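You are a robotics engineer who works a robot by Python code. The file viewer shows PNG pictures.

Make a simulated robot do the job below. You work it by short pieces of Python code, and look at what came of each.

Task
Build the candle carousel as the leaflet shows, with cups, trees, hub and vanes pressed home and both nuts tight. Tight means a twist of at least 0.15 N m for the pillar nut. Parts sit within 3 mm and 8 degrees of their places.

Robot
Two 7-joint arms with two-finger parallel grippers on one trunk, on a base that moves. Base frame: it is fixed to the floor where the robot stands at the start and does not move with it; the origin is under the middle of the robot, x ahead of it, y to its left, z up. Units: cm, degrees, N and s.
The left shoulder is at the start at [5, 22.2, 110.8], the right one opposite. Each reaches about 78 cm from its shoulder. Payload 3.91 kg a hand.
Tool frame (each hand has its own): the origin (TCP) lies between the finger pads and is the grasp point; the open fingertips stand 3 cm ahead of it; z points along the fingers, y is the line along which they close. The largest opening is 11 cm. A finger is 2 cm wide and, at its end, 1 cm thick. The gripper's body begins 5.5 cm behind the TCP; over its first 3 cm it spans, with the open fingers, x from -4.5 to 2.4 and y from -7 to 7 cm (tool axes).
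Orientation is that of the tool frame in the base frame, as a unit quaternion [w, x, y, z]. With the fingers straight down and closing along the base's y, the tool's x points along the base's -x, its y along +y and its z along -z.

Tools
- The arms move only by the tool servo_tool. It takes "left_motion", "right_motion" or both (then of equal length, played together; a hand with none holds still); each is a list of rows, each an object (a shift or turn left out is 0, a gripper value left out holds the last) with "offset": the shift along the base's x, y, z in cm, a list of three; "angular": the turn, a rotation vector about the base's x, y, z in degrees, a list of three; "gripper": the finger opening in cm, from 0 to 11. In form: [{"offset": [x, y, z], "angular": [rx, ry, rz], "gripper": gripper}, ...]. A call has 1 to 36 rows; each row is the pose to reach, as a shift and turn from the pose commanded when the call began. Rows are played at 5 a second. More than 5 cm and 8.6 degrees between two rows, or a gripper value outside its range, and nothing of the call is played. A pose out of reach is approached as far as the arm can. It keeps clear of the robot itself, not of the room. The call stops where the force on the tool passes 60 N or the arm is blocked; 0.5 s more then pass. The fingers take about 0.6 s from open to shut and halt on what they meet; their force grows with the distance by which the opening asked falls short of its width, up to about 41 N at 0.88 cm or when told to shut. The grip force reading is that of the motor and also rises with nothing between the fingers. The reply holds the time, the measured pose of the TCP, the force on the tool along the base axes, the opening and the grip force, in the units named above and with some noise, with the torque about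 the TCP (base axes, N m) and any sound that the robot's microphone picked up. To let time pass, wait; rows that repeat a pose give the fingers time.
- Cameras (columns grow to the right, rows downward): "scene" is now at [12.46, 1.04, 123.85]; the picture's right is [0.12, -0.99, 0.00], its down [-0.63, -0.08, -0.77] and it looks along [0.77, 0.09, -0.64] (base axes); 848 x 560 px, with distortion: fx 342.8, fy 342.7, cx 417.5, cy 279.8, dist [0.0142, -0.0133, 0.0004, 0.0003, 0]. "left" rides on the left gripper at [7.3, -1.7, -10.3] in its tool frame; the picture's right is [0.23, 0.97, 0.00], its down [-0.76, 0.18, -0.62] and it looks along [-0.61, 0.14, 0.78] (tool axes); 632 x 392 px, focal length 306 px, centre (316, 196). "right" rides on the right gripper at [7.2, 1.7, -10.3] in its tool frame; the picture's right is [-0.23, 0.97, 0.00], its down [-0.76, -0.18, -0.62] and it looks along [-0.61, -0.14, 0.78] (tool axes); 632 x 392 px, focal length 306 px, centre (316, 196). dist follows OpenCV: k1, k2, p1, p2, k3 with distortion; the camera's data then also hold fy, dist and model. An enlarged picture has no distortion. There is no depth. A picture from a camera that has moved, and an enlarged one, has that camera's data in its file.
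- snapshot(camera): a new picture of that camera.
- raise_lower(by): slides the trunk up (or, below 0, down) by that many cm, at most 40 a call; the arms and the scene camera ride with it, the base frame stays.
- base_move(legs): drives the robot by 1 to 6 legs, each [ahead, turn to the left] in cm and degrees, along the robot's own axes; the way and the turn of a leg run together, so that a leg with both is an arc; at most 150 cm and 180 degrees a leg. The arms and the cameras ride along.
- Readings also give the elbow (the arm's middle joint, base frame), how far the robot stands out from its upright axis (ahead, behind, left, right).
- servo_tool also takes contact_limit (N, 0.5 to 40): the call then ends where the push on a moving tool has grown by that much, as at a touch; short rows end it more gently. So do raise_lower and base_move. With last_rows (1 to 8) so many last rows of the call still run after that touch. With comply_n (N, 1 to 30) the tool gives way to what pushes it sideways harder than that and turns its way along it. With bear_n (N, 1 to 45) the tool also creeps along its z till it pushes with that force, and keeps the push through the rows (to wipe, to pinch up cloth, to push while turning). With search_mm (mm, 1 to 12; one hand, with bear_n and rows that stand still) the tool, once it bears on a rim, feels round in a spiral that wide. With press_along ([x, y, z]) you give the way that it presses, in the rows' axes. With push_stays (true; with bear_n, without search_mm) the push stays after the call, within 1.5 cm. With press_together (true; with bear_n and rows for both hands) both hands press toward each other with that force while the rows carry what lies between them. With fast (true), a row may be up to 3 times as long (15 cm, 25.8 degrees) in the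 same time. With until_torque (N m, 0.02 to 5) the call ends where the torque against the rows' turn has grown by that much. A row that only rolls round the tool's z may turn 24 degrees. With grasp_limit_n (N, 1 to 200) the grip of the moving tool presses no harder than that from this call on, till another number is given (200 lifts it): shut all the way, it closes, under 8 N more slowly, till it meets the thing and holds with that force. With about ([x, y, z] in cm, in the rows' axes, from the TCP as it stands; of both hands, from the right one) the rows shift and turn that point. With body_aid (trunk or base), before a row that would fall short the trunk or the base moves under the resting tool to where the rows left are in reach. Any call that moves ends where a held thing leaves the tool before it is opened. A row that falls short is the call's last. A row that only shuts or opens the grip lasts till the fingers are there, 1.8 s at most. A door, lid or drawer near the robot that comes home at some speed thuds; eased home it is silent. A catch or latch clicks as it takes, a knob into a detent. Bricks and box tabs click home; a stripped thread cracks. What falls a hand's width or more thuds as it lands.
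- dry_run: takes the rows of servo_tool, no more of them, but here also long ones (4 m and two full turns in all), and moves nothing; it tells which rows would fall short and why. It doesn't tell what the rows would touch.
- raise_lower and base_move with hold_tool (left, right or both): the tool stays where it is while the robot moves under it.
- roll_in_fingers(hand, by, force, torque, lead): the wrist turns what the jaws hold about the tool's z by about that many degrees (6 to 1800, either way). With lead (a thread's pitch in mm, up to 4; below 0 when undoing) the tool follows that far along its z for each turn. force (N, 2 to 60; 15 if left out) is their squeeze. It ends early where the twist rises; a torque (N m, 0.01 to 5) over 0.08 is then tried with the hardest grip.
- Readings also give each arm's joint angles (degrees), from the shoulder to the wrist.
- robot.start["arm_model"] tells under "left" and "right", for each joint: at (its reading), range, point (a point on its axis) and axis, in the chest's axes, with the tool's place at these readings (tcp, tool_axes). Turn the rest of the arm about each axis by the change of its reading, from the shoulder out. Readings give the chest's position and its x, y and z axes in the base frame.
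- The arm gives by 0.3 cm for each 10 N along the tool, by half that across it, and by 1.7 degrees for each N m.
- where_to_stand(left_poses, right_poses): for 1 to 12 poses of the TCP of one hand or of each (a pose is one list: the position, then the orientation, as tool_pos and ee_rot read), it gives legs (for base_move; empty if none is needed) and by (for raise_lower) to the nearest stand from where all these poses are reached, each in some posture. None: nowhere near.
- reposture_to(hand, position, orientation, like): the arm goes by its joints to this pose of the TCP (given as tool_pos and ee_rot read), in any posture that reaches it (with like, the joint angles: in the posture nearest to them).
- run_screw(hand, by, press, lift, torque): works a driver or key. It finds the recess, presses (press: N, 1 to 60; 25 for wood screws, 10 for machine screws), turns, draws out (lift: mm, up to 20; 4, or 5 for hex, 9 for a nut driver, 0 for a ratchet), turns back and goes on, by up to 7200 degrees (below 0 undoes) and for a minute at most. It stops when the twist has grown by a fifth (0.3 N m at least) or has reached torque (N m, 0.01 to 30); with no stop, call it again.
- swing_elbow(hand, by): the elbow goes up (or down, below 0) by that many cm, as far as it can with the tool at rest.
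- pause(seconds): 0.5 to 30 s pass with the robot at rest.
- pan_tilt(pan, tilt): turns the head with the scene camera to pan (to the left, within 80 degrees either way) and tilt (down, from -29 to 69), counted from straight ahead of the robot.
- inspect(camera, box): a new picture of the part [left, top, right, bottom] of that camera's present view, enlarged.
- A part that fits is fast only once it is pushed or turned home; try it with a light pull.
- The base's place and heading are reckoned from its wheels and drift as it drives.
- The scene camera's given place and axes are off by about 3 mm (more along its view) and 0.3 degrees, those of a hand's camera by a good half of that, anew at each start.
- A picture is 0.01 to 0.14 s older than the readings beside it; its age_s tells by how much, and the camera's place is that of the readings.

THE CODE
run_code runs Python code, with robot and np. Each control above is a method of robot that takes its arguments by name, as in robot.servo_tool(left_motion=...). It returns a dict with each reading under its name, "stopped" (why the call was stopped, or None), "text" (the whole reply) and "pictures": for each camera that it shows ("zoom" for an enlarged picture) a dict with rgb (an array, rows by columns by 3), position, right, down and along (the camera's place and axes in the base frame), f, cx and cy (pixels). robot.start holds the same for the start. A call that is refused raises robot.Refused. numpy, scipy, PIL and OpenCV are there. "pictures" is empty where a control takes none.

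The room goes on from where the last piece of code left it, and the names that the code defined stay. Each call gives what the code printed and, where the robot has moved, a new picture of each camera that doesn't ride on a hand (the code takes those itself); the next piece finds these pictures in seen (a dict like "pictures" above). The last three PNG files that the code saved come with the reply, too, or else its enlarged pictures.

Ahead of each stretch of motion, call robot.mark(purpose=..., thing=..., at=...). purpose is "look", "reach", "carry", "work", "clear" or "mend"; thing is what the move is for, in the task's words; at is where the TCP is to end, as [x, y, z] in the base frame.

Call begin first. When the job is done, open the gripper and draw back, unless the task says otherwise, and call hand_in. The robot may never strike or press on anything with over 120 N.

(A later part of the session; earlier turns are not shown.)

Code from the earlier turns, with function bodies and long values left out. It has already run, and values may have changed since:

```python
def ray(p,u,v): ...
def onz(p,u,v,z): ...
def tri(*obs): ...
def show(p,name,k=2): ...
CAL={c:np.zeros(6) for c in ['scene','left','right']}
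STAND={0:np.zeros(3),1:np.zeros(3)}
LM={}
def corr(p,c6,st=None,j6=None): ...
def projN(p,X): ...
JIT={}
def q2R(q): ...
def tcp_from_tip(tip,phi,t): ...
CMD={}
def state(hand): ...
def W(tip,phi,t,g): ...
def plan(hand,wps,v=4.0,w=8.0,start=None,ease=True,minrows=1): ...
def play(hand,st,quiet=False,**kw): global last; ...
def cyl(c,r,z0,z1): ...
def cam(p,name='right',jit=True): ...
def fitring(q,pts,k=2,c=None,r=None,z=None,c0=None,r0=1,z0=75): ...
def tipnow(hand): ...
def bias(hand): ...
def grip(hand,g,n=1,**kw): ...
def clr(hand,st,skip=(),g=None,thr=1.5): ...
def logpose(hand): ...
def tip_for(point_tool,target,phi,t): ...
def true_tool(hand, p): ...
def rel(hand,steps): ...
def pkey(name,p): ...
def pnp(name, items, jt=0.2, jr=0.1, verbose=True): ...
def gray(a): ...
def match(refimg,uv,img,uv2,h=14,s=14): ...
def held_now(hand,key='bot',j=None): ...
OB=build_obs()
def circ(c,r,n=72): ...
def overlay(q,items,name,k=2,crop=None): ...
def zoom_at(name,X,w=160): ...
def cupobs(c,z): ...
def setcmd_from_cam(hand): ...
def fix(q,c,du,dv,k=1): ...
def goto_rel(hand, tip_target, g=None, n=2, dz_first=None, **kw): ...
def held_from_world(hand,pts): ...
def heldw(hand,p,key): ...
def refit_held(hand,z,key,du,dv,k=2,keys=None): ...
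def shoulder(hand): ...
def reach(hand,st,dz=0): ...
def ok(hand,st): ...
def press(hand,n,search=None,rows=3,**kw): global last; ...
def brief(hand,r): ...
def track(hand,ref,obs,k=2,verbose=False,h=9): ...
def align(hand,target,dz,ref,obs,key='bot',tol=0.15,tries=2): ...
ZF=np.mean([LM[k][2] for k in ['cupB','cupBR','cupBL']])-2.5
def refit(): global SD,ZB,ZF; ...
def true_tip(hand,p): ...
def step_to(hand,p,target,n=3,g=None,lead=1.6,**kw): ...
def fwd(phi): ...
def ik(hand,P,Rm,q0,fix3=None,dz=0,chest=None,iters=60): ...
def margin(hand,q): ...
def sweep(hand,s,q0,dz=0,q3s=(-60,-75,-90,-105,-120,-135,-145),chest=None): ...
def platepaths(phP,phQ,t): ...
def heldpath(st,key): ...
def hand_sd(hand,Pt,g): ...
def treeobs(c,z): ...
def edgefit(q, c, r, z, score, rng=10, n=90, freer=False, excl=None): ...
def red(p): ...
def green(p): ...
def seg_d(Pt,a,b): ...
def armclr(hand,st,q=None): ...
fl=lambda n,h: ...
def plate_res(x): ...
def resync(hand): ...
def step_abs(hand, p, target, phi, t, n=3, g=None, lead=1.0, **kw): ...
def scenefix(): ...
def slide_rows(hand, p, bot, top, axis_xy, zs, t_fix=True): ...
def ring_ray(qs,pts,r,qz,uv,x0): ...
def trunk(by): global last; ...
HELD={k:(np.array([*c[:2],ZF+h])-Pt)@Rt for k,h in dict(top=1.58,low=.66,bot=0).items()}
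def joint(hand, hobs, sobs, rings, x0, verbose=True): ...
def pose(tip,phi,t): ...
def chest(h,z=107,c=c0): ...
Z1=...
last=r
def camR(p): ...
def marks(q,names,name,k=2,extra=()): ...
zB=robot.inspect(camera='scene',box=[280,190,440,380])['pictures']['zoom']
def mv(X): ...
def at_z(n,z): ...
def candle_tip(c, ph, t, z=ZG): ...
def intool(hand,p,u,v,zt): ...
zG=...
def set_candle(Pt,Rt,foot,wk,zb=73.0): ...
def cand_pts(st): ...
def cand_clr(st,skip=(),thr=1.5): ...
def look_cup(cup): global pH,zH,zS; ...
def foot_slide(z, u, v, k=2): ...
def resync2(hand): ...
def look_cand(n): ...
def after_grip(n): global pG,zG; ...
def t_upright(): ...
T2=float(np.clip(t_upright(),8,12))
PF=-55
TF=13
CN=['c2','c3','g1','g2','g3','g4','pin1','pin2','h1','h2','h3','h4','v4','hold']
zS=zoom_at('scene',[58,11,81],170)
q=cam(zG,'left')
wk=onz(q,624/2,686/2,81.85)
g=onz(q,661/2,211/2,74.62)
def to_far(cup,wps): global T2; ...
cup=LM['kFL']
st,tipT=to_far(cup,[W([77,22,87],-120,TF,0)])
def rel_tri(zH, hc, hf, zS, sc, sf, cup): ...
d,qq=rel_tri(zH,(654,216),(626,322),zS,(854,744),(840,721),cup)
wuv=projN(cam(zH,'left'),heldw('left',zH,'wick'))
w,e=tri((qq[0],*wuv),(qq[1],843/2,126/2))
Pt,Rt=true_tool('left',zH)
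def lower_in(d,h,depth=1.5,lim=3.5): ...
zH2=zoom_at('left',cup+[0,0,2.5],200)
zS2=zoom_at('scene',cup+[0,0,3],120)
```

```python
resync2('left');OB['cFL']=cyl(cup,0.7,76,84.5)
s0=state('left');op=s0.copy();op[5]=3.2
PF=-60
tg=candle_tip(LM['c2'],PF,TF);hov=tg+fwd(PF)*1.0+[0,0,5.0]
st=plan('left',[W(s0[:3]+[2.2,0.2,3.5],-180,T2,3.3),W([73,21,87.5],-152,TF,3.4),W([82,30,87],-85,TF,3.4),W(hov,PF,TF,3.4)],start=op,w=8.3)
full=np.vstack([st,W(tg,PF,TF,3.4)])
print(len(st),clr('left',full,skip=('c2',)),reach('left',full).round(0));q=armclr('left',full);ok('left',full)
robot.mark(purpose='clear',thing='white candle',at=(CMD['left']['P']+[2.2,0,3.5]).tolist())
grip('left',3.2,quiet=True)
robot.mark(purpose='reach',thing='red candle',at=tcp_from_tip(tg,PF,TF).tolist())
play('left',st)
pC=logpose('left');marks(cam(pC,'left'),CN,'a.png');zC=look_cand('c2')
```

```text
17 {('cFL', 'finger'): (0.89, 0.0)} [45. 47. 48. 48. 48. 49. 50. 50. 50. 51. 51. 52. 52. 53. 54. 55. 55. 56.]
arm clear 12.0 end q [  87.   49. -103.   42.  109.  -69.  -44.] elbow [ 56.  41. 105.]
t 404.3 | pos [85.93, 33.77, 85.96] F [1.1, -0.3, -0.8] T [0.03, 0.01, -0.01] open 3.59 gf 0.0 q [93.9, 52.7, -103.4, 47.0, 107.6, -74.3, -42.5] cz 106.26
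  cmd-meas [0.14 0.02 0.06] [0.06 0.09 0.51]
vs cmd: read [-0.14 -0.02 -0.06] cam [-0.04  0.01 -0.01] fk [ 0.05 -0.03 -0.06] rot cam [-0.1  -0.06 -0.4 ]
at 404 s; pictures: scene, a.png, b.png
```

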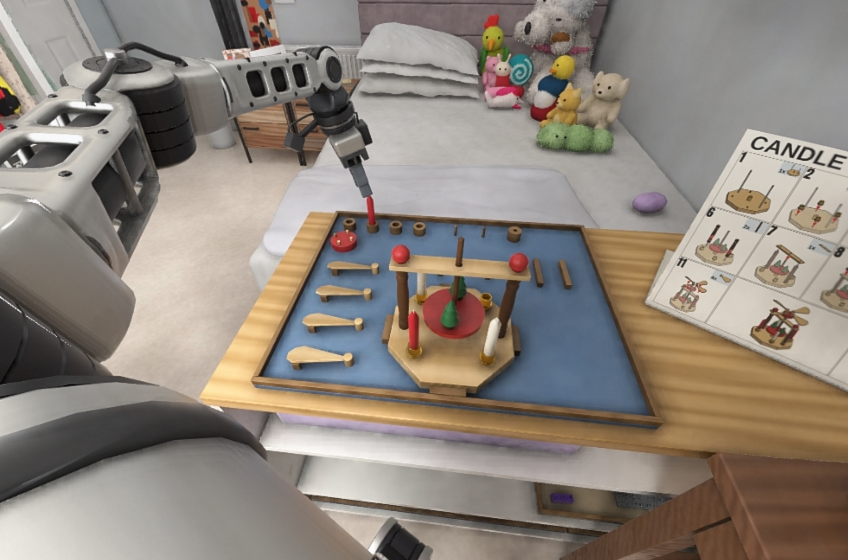

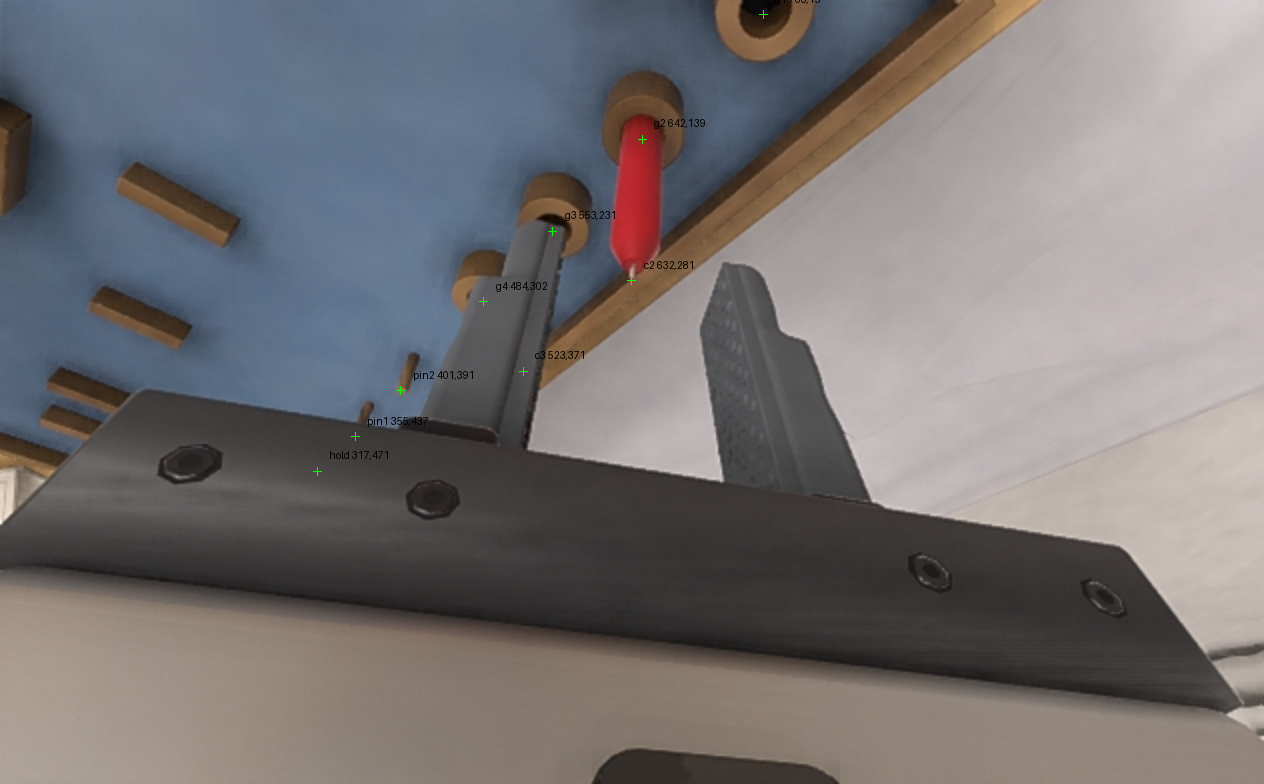

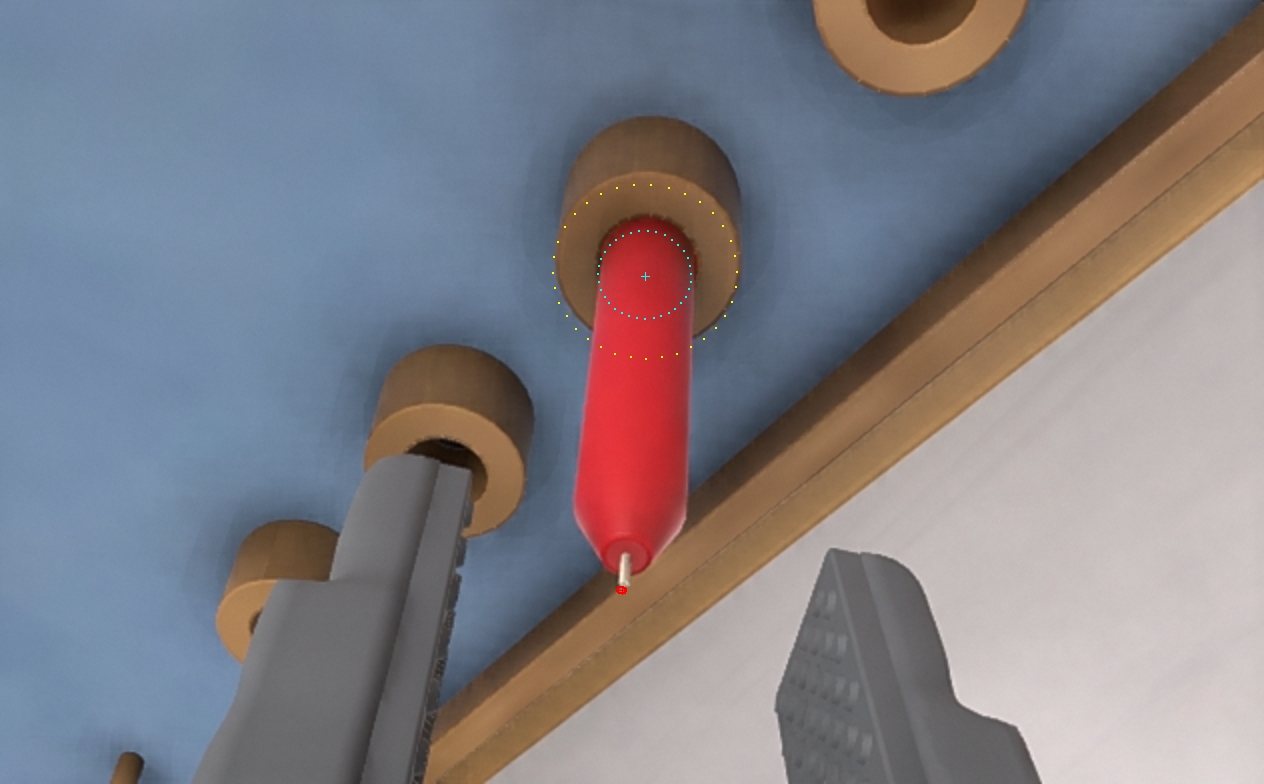

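```python
shf=qq[0]['position']-cam(zH,'left')['position']
foot_t=(LM['kFL']+d-(Pt+shf))@Rt;wick_t=(w-(Pt+shf))@Rt;print(foot_t,wick_t)
pnp('left',[(zC,dict(c2=(623,585),g2=(648,263),g3=(445,470)),2),(pC,dict(g1=(765,12),pin2=(404,389)),2)])
c=onz(cam(zC,'left'),623/2,585/2,81.85);g=onz(cam(zC,'left'),648/2,263/2,74.62);print(c-LM['c2'],g-LM['g2'])
tg=candle_tip((c+g)/2,PF,TF)-fwd(PF)*0.12
step_abs('left',zC,tg,PF,TF,n=3,g=3.0,lead=1.2,contact_limit=5)
assert not last['stopped']
r=grip('left',0,grasp_limit_n=15);assert 1.2<r['left_opening']<1.45
HELD.update(bot=foot_t,wick=wick_t,top=wick_t+(foot_t-wick_t)*0.19);OB.pop('c2');print(t_upright())
cup=LM['kFR']
st,tipT=to_far(cup+[0.3,0,0],[W([77,19,87],-120,TF,0)])
robot.mark(purpose='carry',thing='red candle',at=tcp_from_tip(tipT-[0,0,2.5],-180,T2).tolist())
play('left',st)
look_cup(cup)
```

```text
[1.47 0.02 7.99] [-0.6  -0.02 -0.65]
pnp left [ 0.03 -0.01  0.02 -0.18 -0.03 -0.02] rms px 0.59 n 5 max 1.19
[ 0.   -0.01  0.  ] [-0.    0.01  0.  ]
t 406.8 | pos [86.66, 32.77, 80.95] F [-1.0, -0.2, 0.4] T [0.01, -0.02, -0.01] open 2.99 gf 0.0 q [86.8, 49.0, -101.6, 41.8, 108.5, -69.5, -44.8] cz 106.26
  cmd-meas [0.06 0.13 0.04] [0.06 0.09 0.51]
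t 408.7 | pos [86.68, 32.79, 80.96] F [0.4, 0.4, -0.6] T [0.0, 0.0, -0.01] open 1.3 gf 12.7 q [86.8, 49.0, -101.5, 41.8, 108.3, -69.5, -44.7] cz 106.26
  cmd-meas [0.04 0.11 0.03] [-0.2   0.08  0.44]
13.48275992879491
18 {} {'c2hold': (-0.57, 0.5), 'cupA': (0.55, 17.0)} 56.0
arm clear 9.8 end q [  93.   32.  -98.   77.  107.  -90. -110.] elbow [ 59.  33. 108.]
t 412.8 | pos [67.73, 6.77, 86.74] F [-0.2, 1.2, 0.7] T [0.01, 0.03, 0.0] open 1.3 gf 12.4 q [92.7, 32.2, -97.1, 77.1, 105.9, -89.5, -110.5] cz 106.61
  cmd-meas [0.04 0.26 0.03] [-0.04  0.16  0.65]
vs cmd: read [-0.04 -0.26 -0.03] cam [ 0.14 -0.18 -0.04] fk [ 0.02 -0.13 -0.06] rot cam [-0.03 -0.22 -0.51]
at 413 s; pictures: scene, a.png, b.png, c.png
```

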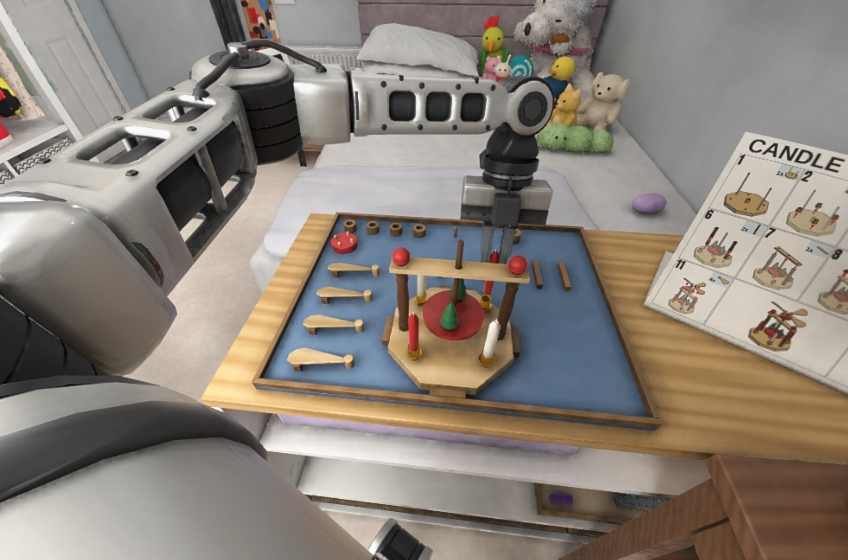

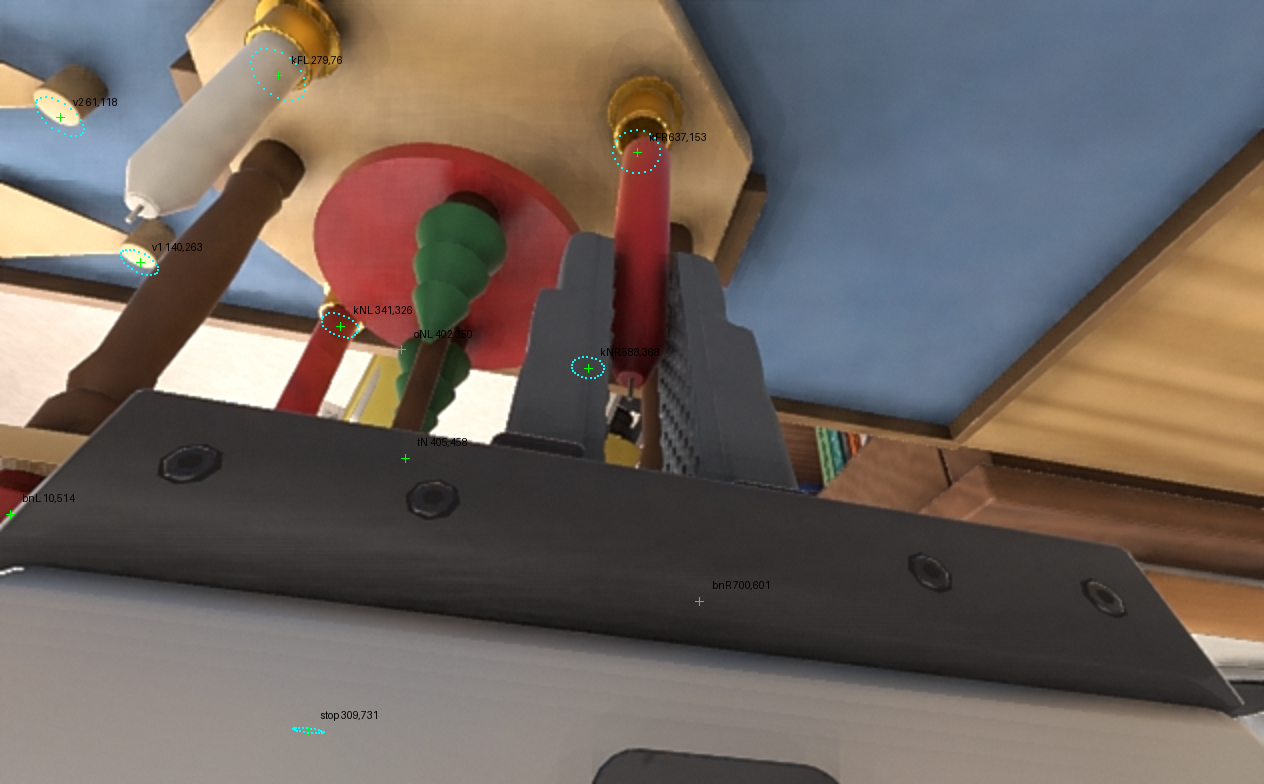

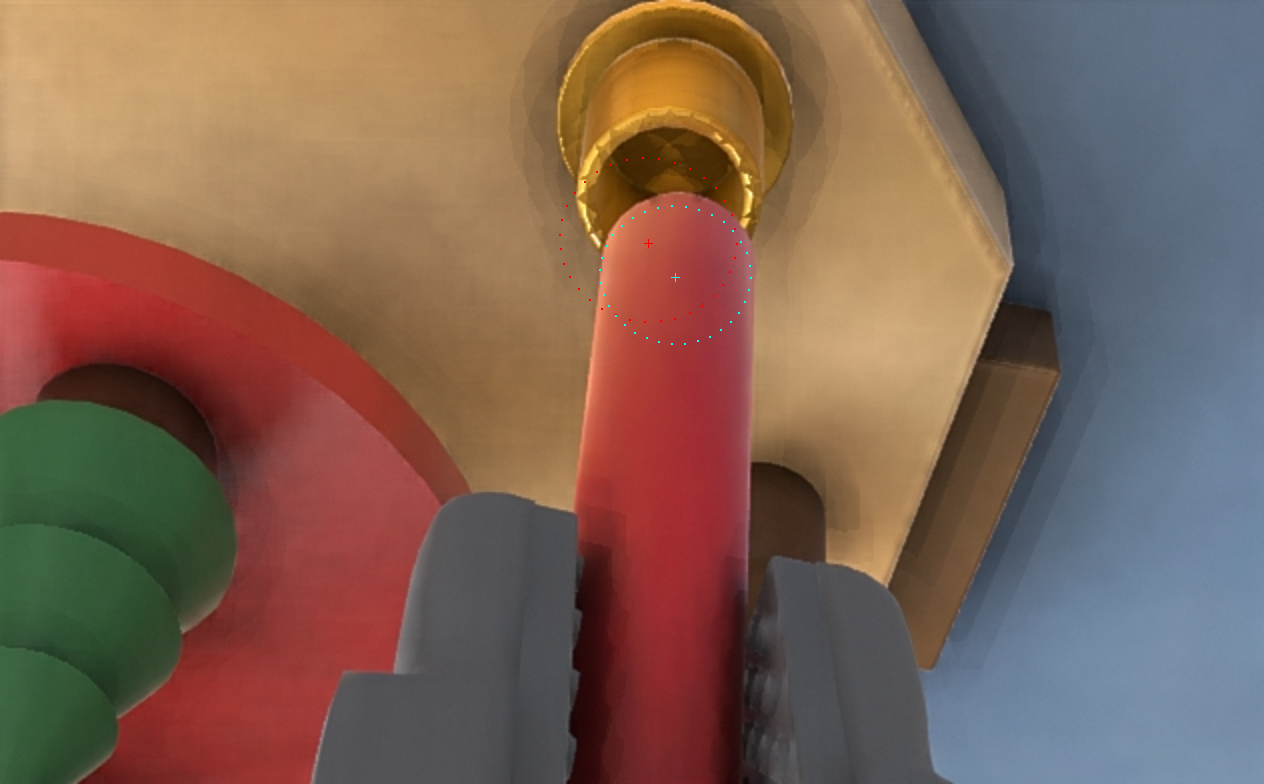

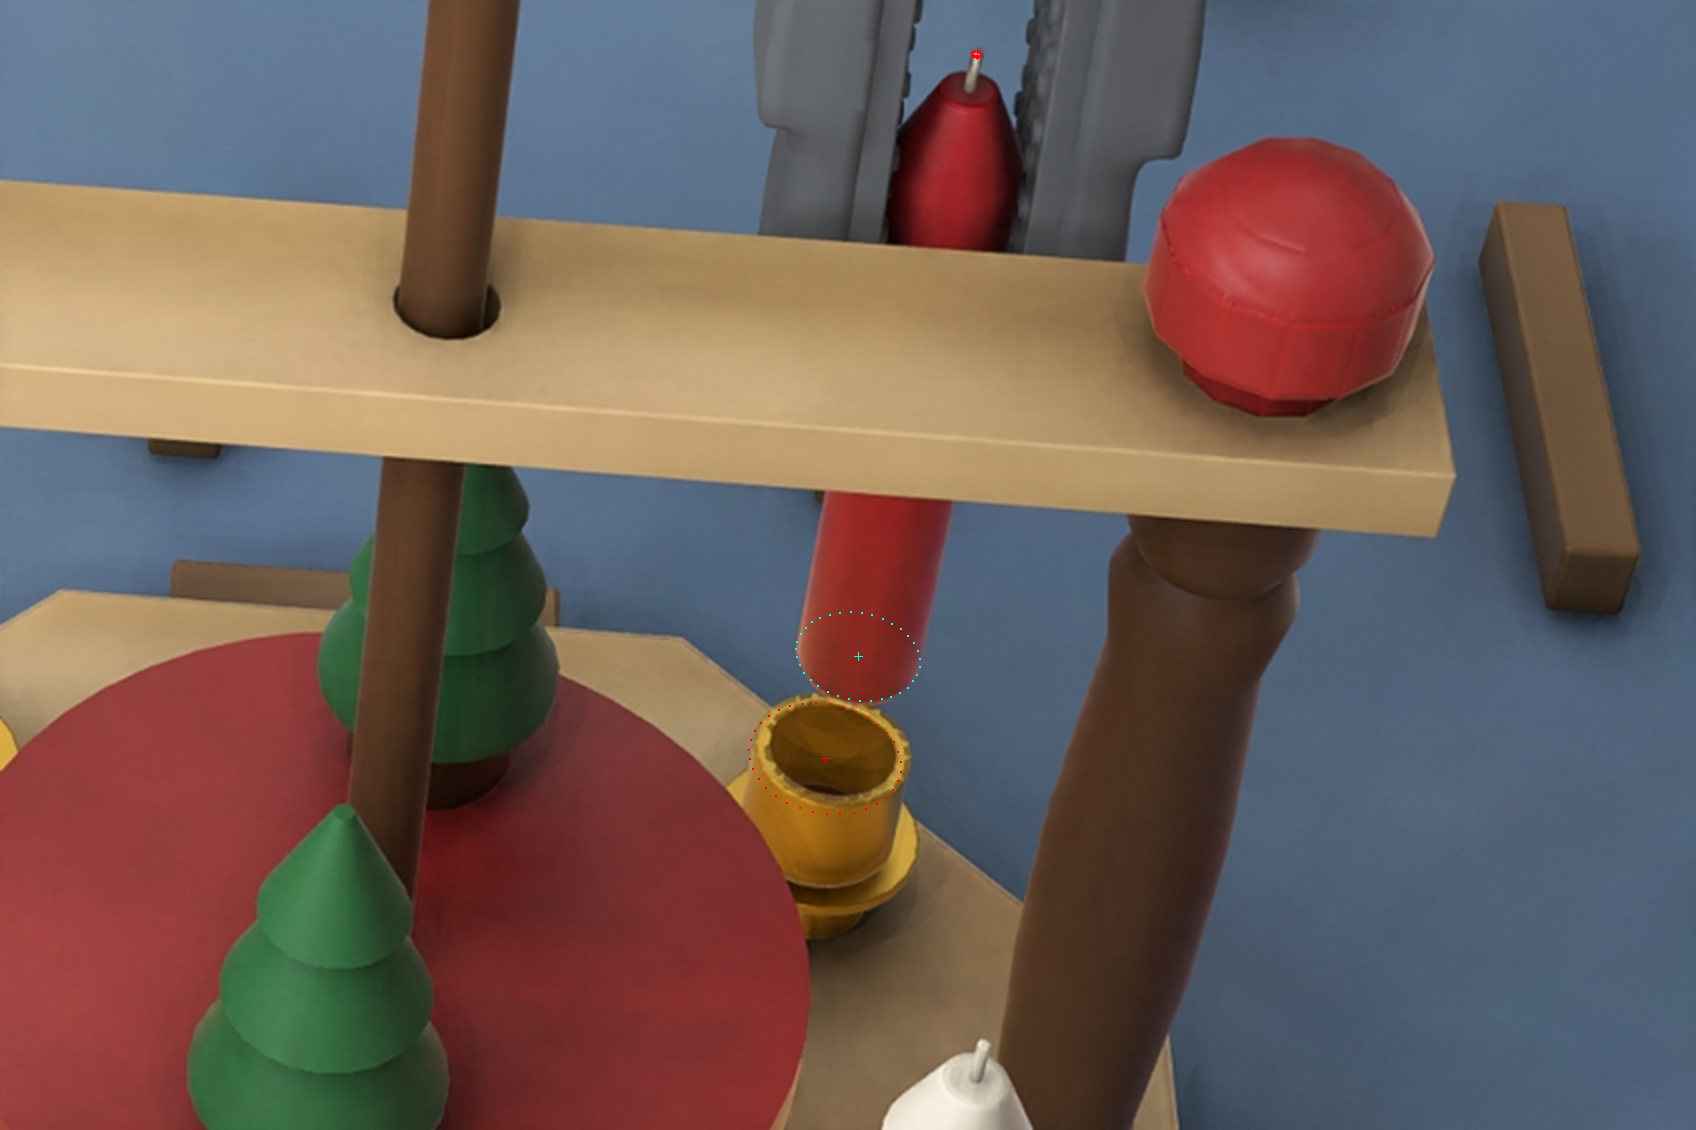

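```python
d,qq=rel_tri(zH,(669,195),(678,262),zS,(833,750),(859,659),cup)
assert np.hypot(*d[:2])<0.6
p=lower_in(-d[:2],d[2])
zH2=zoom_at('left',cup+[0,0,2.5],200);show(zH2,'b.png',2)
zS2=zoom_at('scene',cup+[0,0,3],120);show(zS2,'c.png',1)
```

```text
left shift [-0.42  0.07  0.22]
scene shift [-0.08  0.07 -0.08]
foot-cup [ 0.15 -0.09  1.39] [0.0, 0.0]
t 414.8 | pos [67.53, 6.97, 84.15] F [0.1, -0.3, 0.7] T [-0.03, -0.01, -0.03] open 1.3 gf 12.1 q [90.1, 32.3, -98.5, 77.2, 104.5, -86.4, -110.7] cz 106.76
  >> ["stopped in row 6 (left hand): the force on the tool changed by as much as was asked; the commanded pose now lies on the row's line, as far along as the tool got"]
vs cmd: read [0. 0. 0.] cam [0.04 0.   0.04] fk [ 0.07  0.05 -0.18] rot cam [-0.05  0.07  0.01]
went below rim by 1.201588433516946
at 415 s; pictures: scene, b.png, c.png
```

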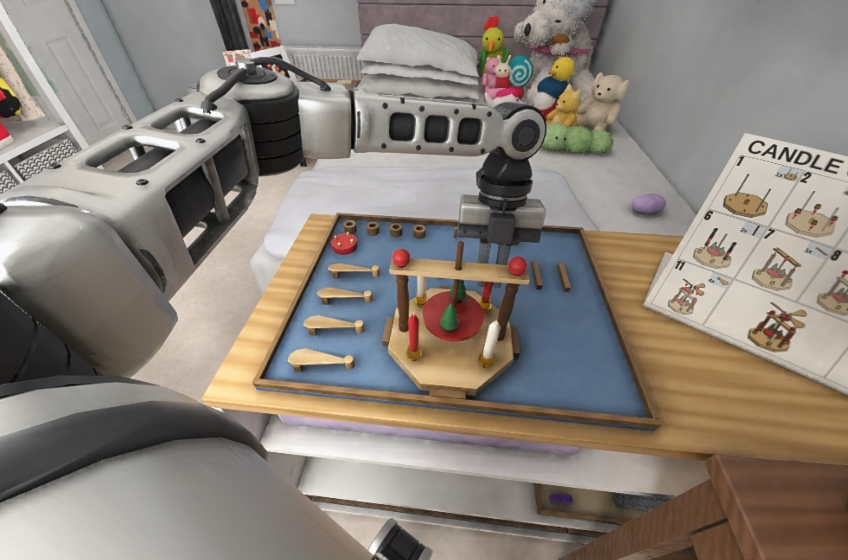

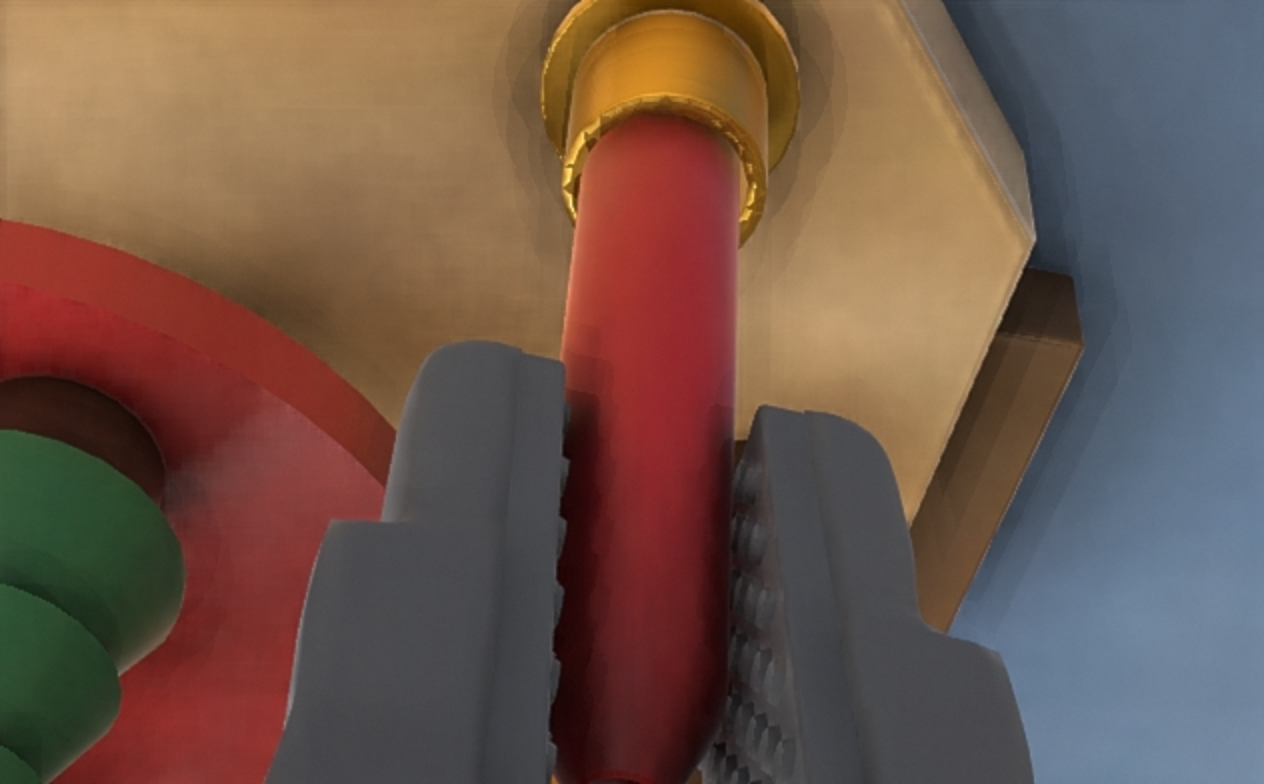

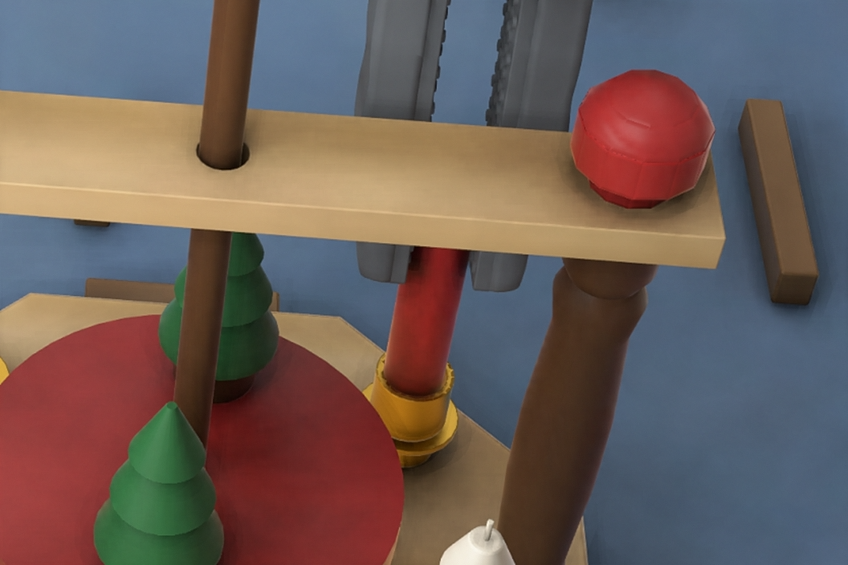

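```python
resync2('left');OB['cFR']=cyl(cup,0.7,76,84.5)
q1=corr(Z1['cand'],CAL['scene'],STAND[1],JIT[pkey('scene',Z1['cand'])])
hc=np.mean([LM['h%d'%i] for i in (1,2,3,4)],0);print(hc,[(round(np.hypot(*(LM['h%d'%i]-hc)[:2]),2),round(np.degrees(np.arctan2(*(LM['h%d'%i]-hc)[1::-1])),1)) for i in (1,2,3,4)])
print('top',fitring(q1,[(209,850),(240,903),(320,924),(420,908),(510,858),(556,790),(520,722),(470,706),(350,718),(290,745)],2,c=hc,r0=2.5,z0=74.4))
print('bottom',fitring(q1,[(260,955),(300,983),(360,993),(440,980),(520,942),(570,888)],2,c=hc,r0=2.5,z0=72.8))
qB=cam(zB,'scene');rimA=onz(qB,727/2,178/2,ZF);rimB=onz(qB,280/2,1125/2,ZF);print(rimA,rimB)
OB['rimL']=np.array([rimA+(rimB-rimA)*f+[0,dy,1.1] for f in np.linspace(0,1,120) for dy in (0,0.5,1)])
hub0=np.array([*hc[:2],ZF+0.35])
for ph in (-100,-110,-120,-130):
    print(ph,clr('left',np.array([W(hub0+[0,0,1],ph,0,6.2),W(hub0,ph,0,6.2)]),skip=('hub',),thr=2))
```

```text
[80.59 36.98 75.14] [(np.float64(1.92), np.float64(82.6)), (np.float64(1.89), np.float64(-7.9)), (np.float64(1.9), np.float64(-97.2)), (np.float64(1.9), np.float64(172.7))]
top (array([80.59, 36.98]), 2.69, 74.428, array([-0.01,  0.02,  0.  , -0.03, -0.04,  0.03,  0.06,  0.04, -0.02,
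       -0.06]))
bottom (array([80.59, 36.98]), 2.632, 72.87, array([-0.02,  0.01,  0.01, -0.02, -0.  ,  0.02]))
[90.23 41.9  72.8 ] [48.71 37.92 72.8 ]
-100 {('c1hold', 'finger'): (0.08, 0.0), ('v4', 'finger'): (1.56, 1.0)}
-110 {('c1hold', 'finger'): (0.31, 1.0), ('rimL', 'finger'): (1.51, 0.3), ('c2hold', 'finger'): (1.67, 1.0), ('v4', 'finger'): (1.7, 1.0)}
-120 {('c1hold', 'finger'): (0.84, 1.0), ('rimL', 'finger'): (0.95, 1.0), ('c2hold', 'finger'): (1.63, 1.0)}
-130 {('rimL', 'finger'): (0.45, 1.0), ('c1hold', 'finger'): (1.55, 1.0), ('c2hold', 'finger'): (1.72, 1.0)}
at 415 s; pictures: none, as the robot has not moved
```

```python
s0=state('left');op=s0.copy();op[5]=3.2
PH=-121;hov=hub0+[0,0,3.6]
st=plan('left',[W(s0[:3]+[2.4,0.2,3.3],-180,T2-1,3.3),W([74,15,86.5],-165,8,4),W([79.5,32,82],-130,1,6.4),W(hov,PH,0,6.6)],start=op)
full=np.vstack([st,W(hub0,PH,0,6.4)])
print(len(st),clr('left',full,skip=('hub',)),reach('left',full).round(0));q=armclr('left',full);ok('left',full)
robot.mark(purpose='clear',thing='red candle',at=(CMD['left']['P']+[2.4,0,3.3]).tolist())
grip('left',3.2,quiet=True)
robot.mark(purpose='reach',thing='hub',at=tcp_from_tip(hub0,PH,0).tolist())
play('left',st,grasp_limit_n=200)
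HN=['g1','g2','g3','g4','h1','h2','h3','h4','v4','v3','v2','v1']
pC=logpose('left');marks(cam(pC,'left'),HN,'a.png')
zC=zoom_at('left',hc,260);marks(cam(zC,'left'),HN,'b.png')
zS=zoom_at('scene',[61,11,82],170);show(zS,'c.png',1)
```

```text
11 {('rimL', 'finger'): (0.84, 11.0), ('cFR', 'finger'): (0.88, 0.0), ('c1hold', 'finger'): (0.89, 11.0)} [49. 50. 50. 50. 50. 50. 50. 50. 51. 52. 53. 54.]
arm clear 9.7 end q [  83.   57. -104.   56.   98.  -71.  -96.] elbow [ 54.  45. 104.]
t 418.0 | pos [80.57, 37.02, 79.7] F [-0.6, 0.2, -0.1] T [0.01, -0.03, -0.02] open 6.5 gf 0.1 q [86.1, 58.6, -102.1, 58.9, 96.6, -75.7, -95.0] cz 107.07
  cmd-meas [ 0.02 -0.04  0.05] [ 0.19  0.12 -0.05]
vs cmd: read [-0.02  0.04 -0.05] cam [ 0.05 -0.07 -0.05] fk [-0.06  0.04 -0.14] rot cam [-0.37 -0.07  0.23]
at 418 s; pictures: scene, a.png, b.png, c.png
```

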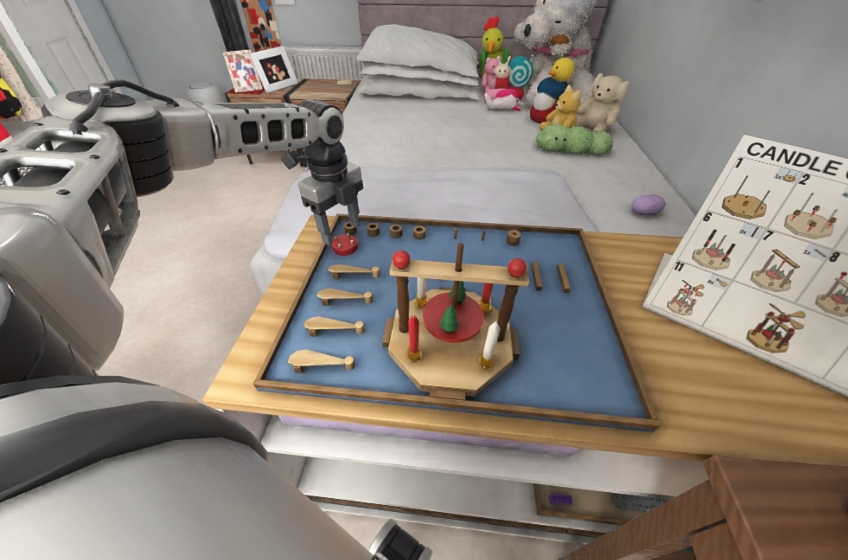

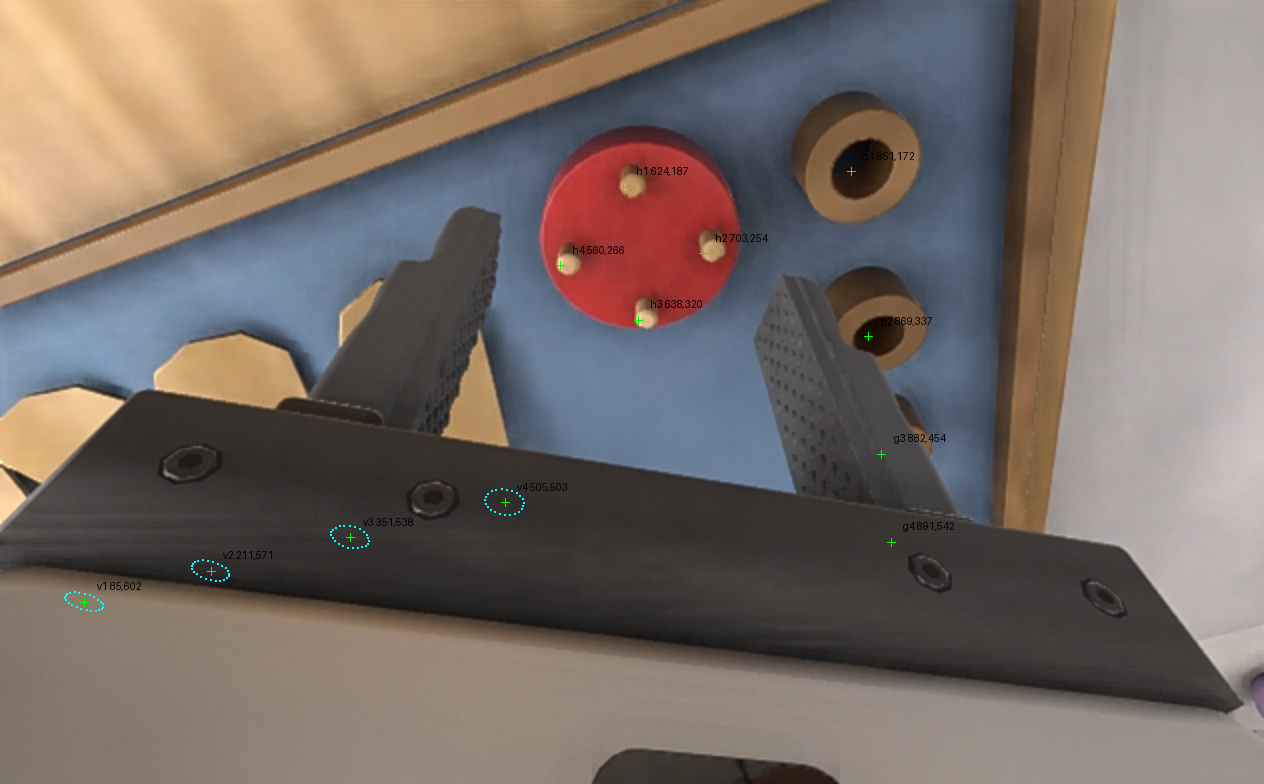

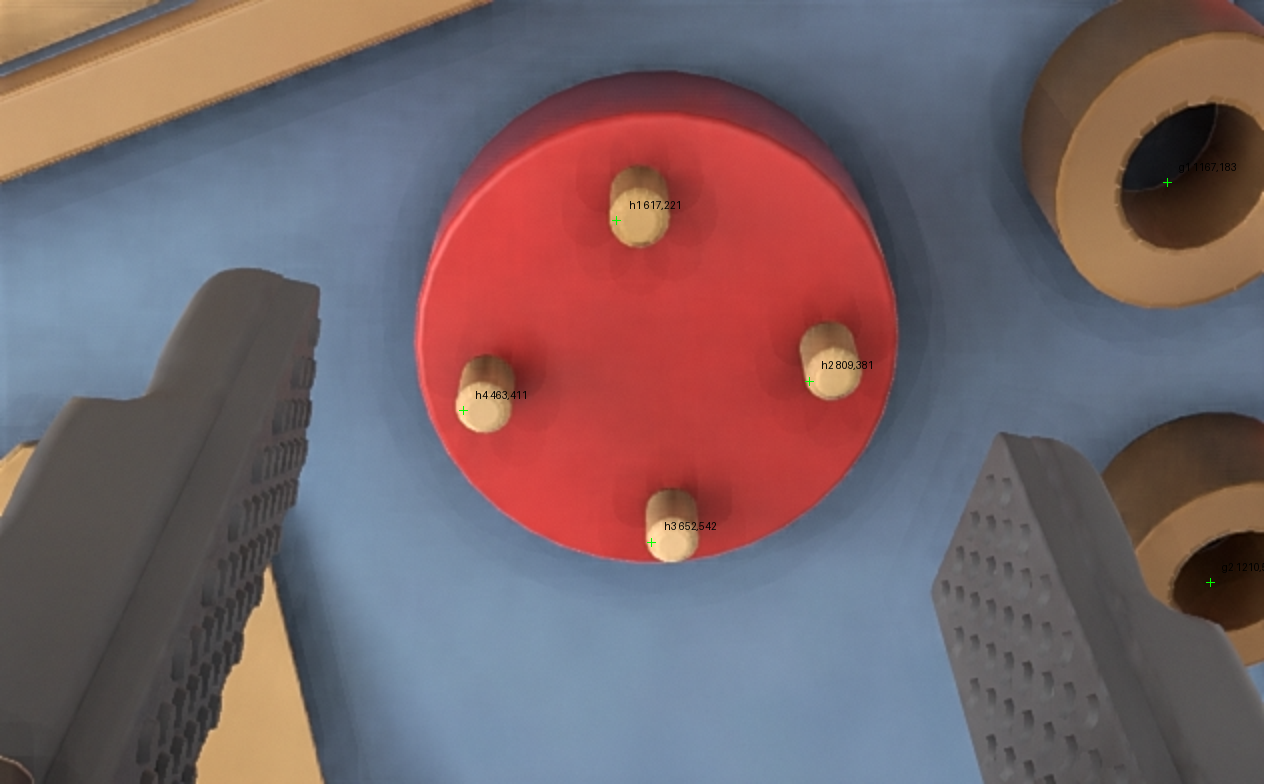

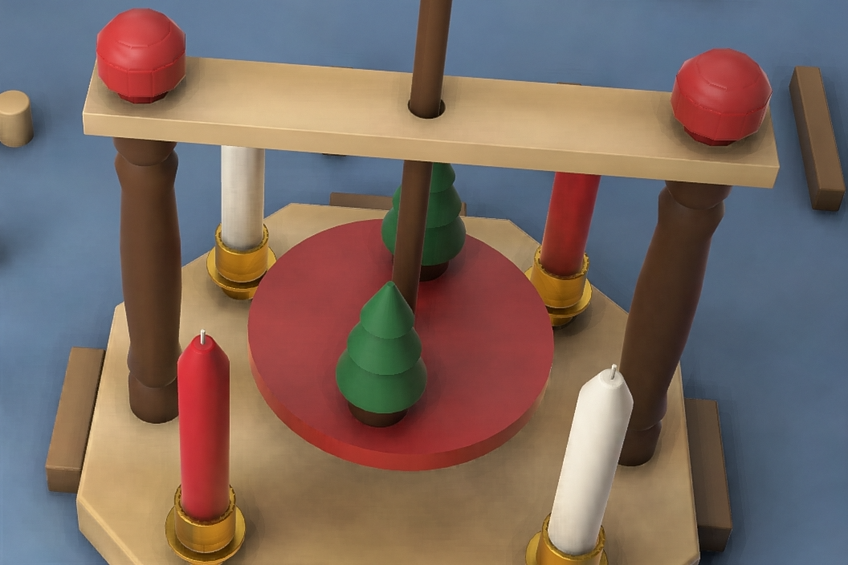

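```python
pnp('left',[(zC,dict(h1=(639,217),h2=(832,374),h3=(673,539),h4=(484,407),g1=(1194,176)),2)])
print(true_tip('left',zC)[0])
tg=np.array([*hc[:2],ZF+0.4])-fwd(PH)*0.15
step_abs('left',zC,tg,PH,0,n=3,g=6.4,lead=1.6,contact_limit=5)
if not last['stopped']:
    grip('left',0,grasp_limit_n=200)
    pG=logpose('left');zG=zoom_at('left',hc,280);marks(cam(zG,'left'),HN,'b.png');marks(cam(pG,'left'),HN,'a.png')
```

```text
pnp left [-0.23 -0.02 -0.06 -0.02  0.01 -0.1 ] rms px 0.54 n 5 max 1.34
[80.4  36.87 76.65]
t 419.8 | pos [80.8, 36.92, 76.28] F [-0.1, 0.2, 1.0] T [-0.01, -0.02, 0.0] open 6.41 gf 0.1 q [81.4, 56.3, -101.5, 55.4, 97.1, -71.8, -96.3] cz 107.07
  cmd-meas [-0.08  0.02  0.03] [ 0.19  0.12 -0.05]
t 420.7 | pos [80.8, 36.92, 76.27] F [-0.2, -1.1, -0.5] T [0.02, -0.03, 0.0] open 5.13 gf 40.9 q [81.4, 56.3, -101.5, 55.4, 97.1, -71.7, -96.3] cz 107.07
  cmd-meas [-0.08  0.02  0.04] [ 0.19  0.12 -0.05]
vs cmd: read [ 0.08 -0.02 -0.04] cam [ 0.07 -0.01  0.1 ] fk [ 0.02 -0.14 -0.04] rot cam [-0.36 -0.13  0.13]
at 421 s; pictures: scene, b.png, a.png
```

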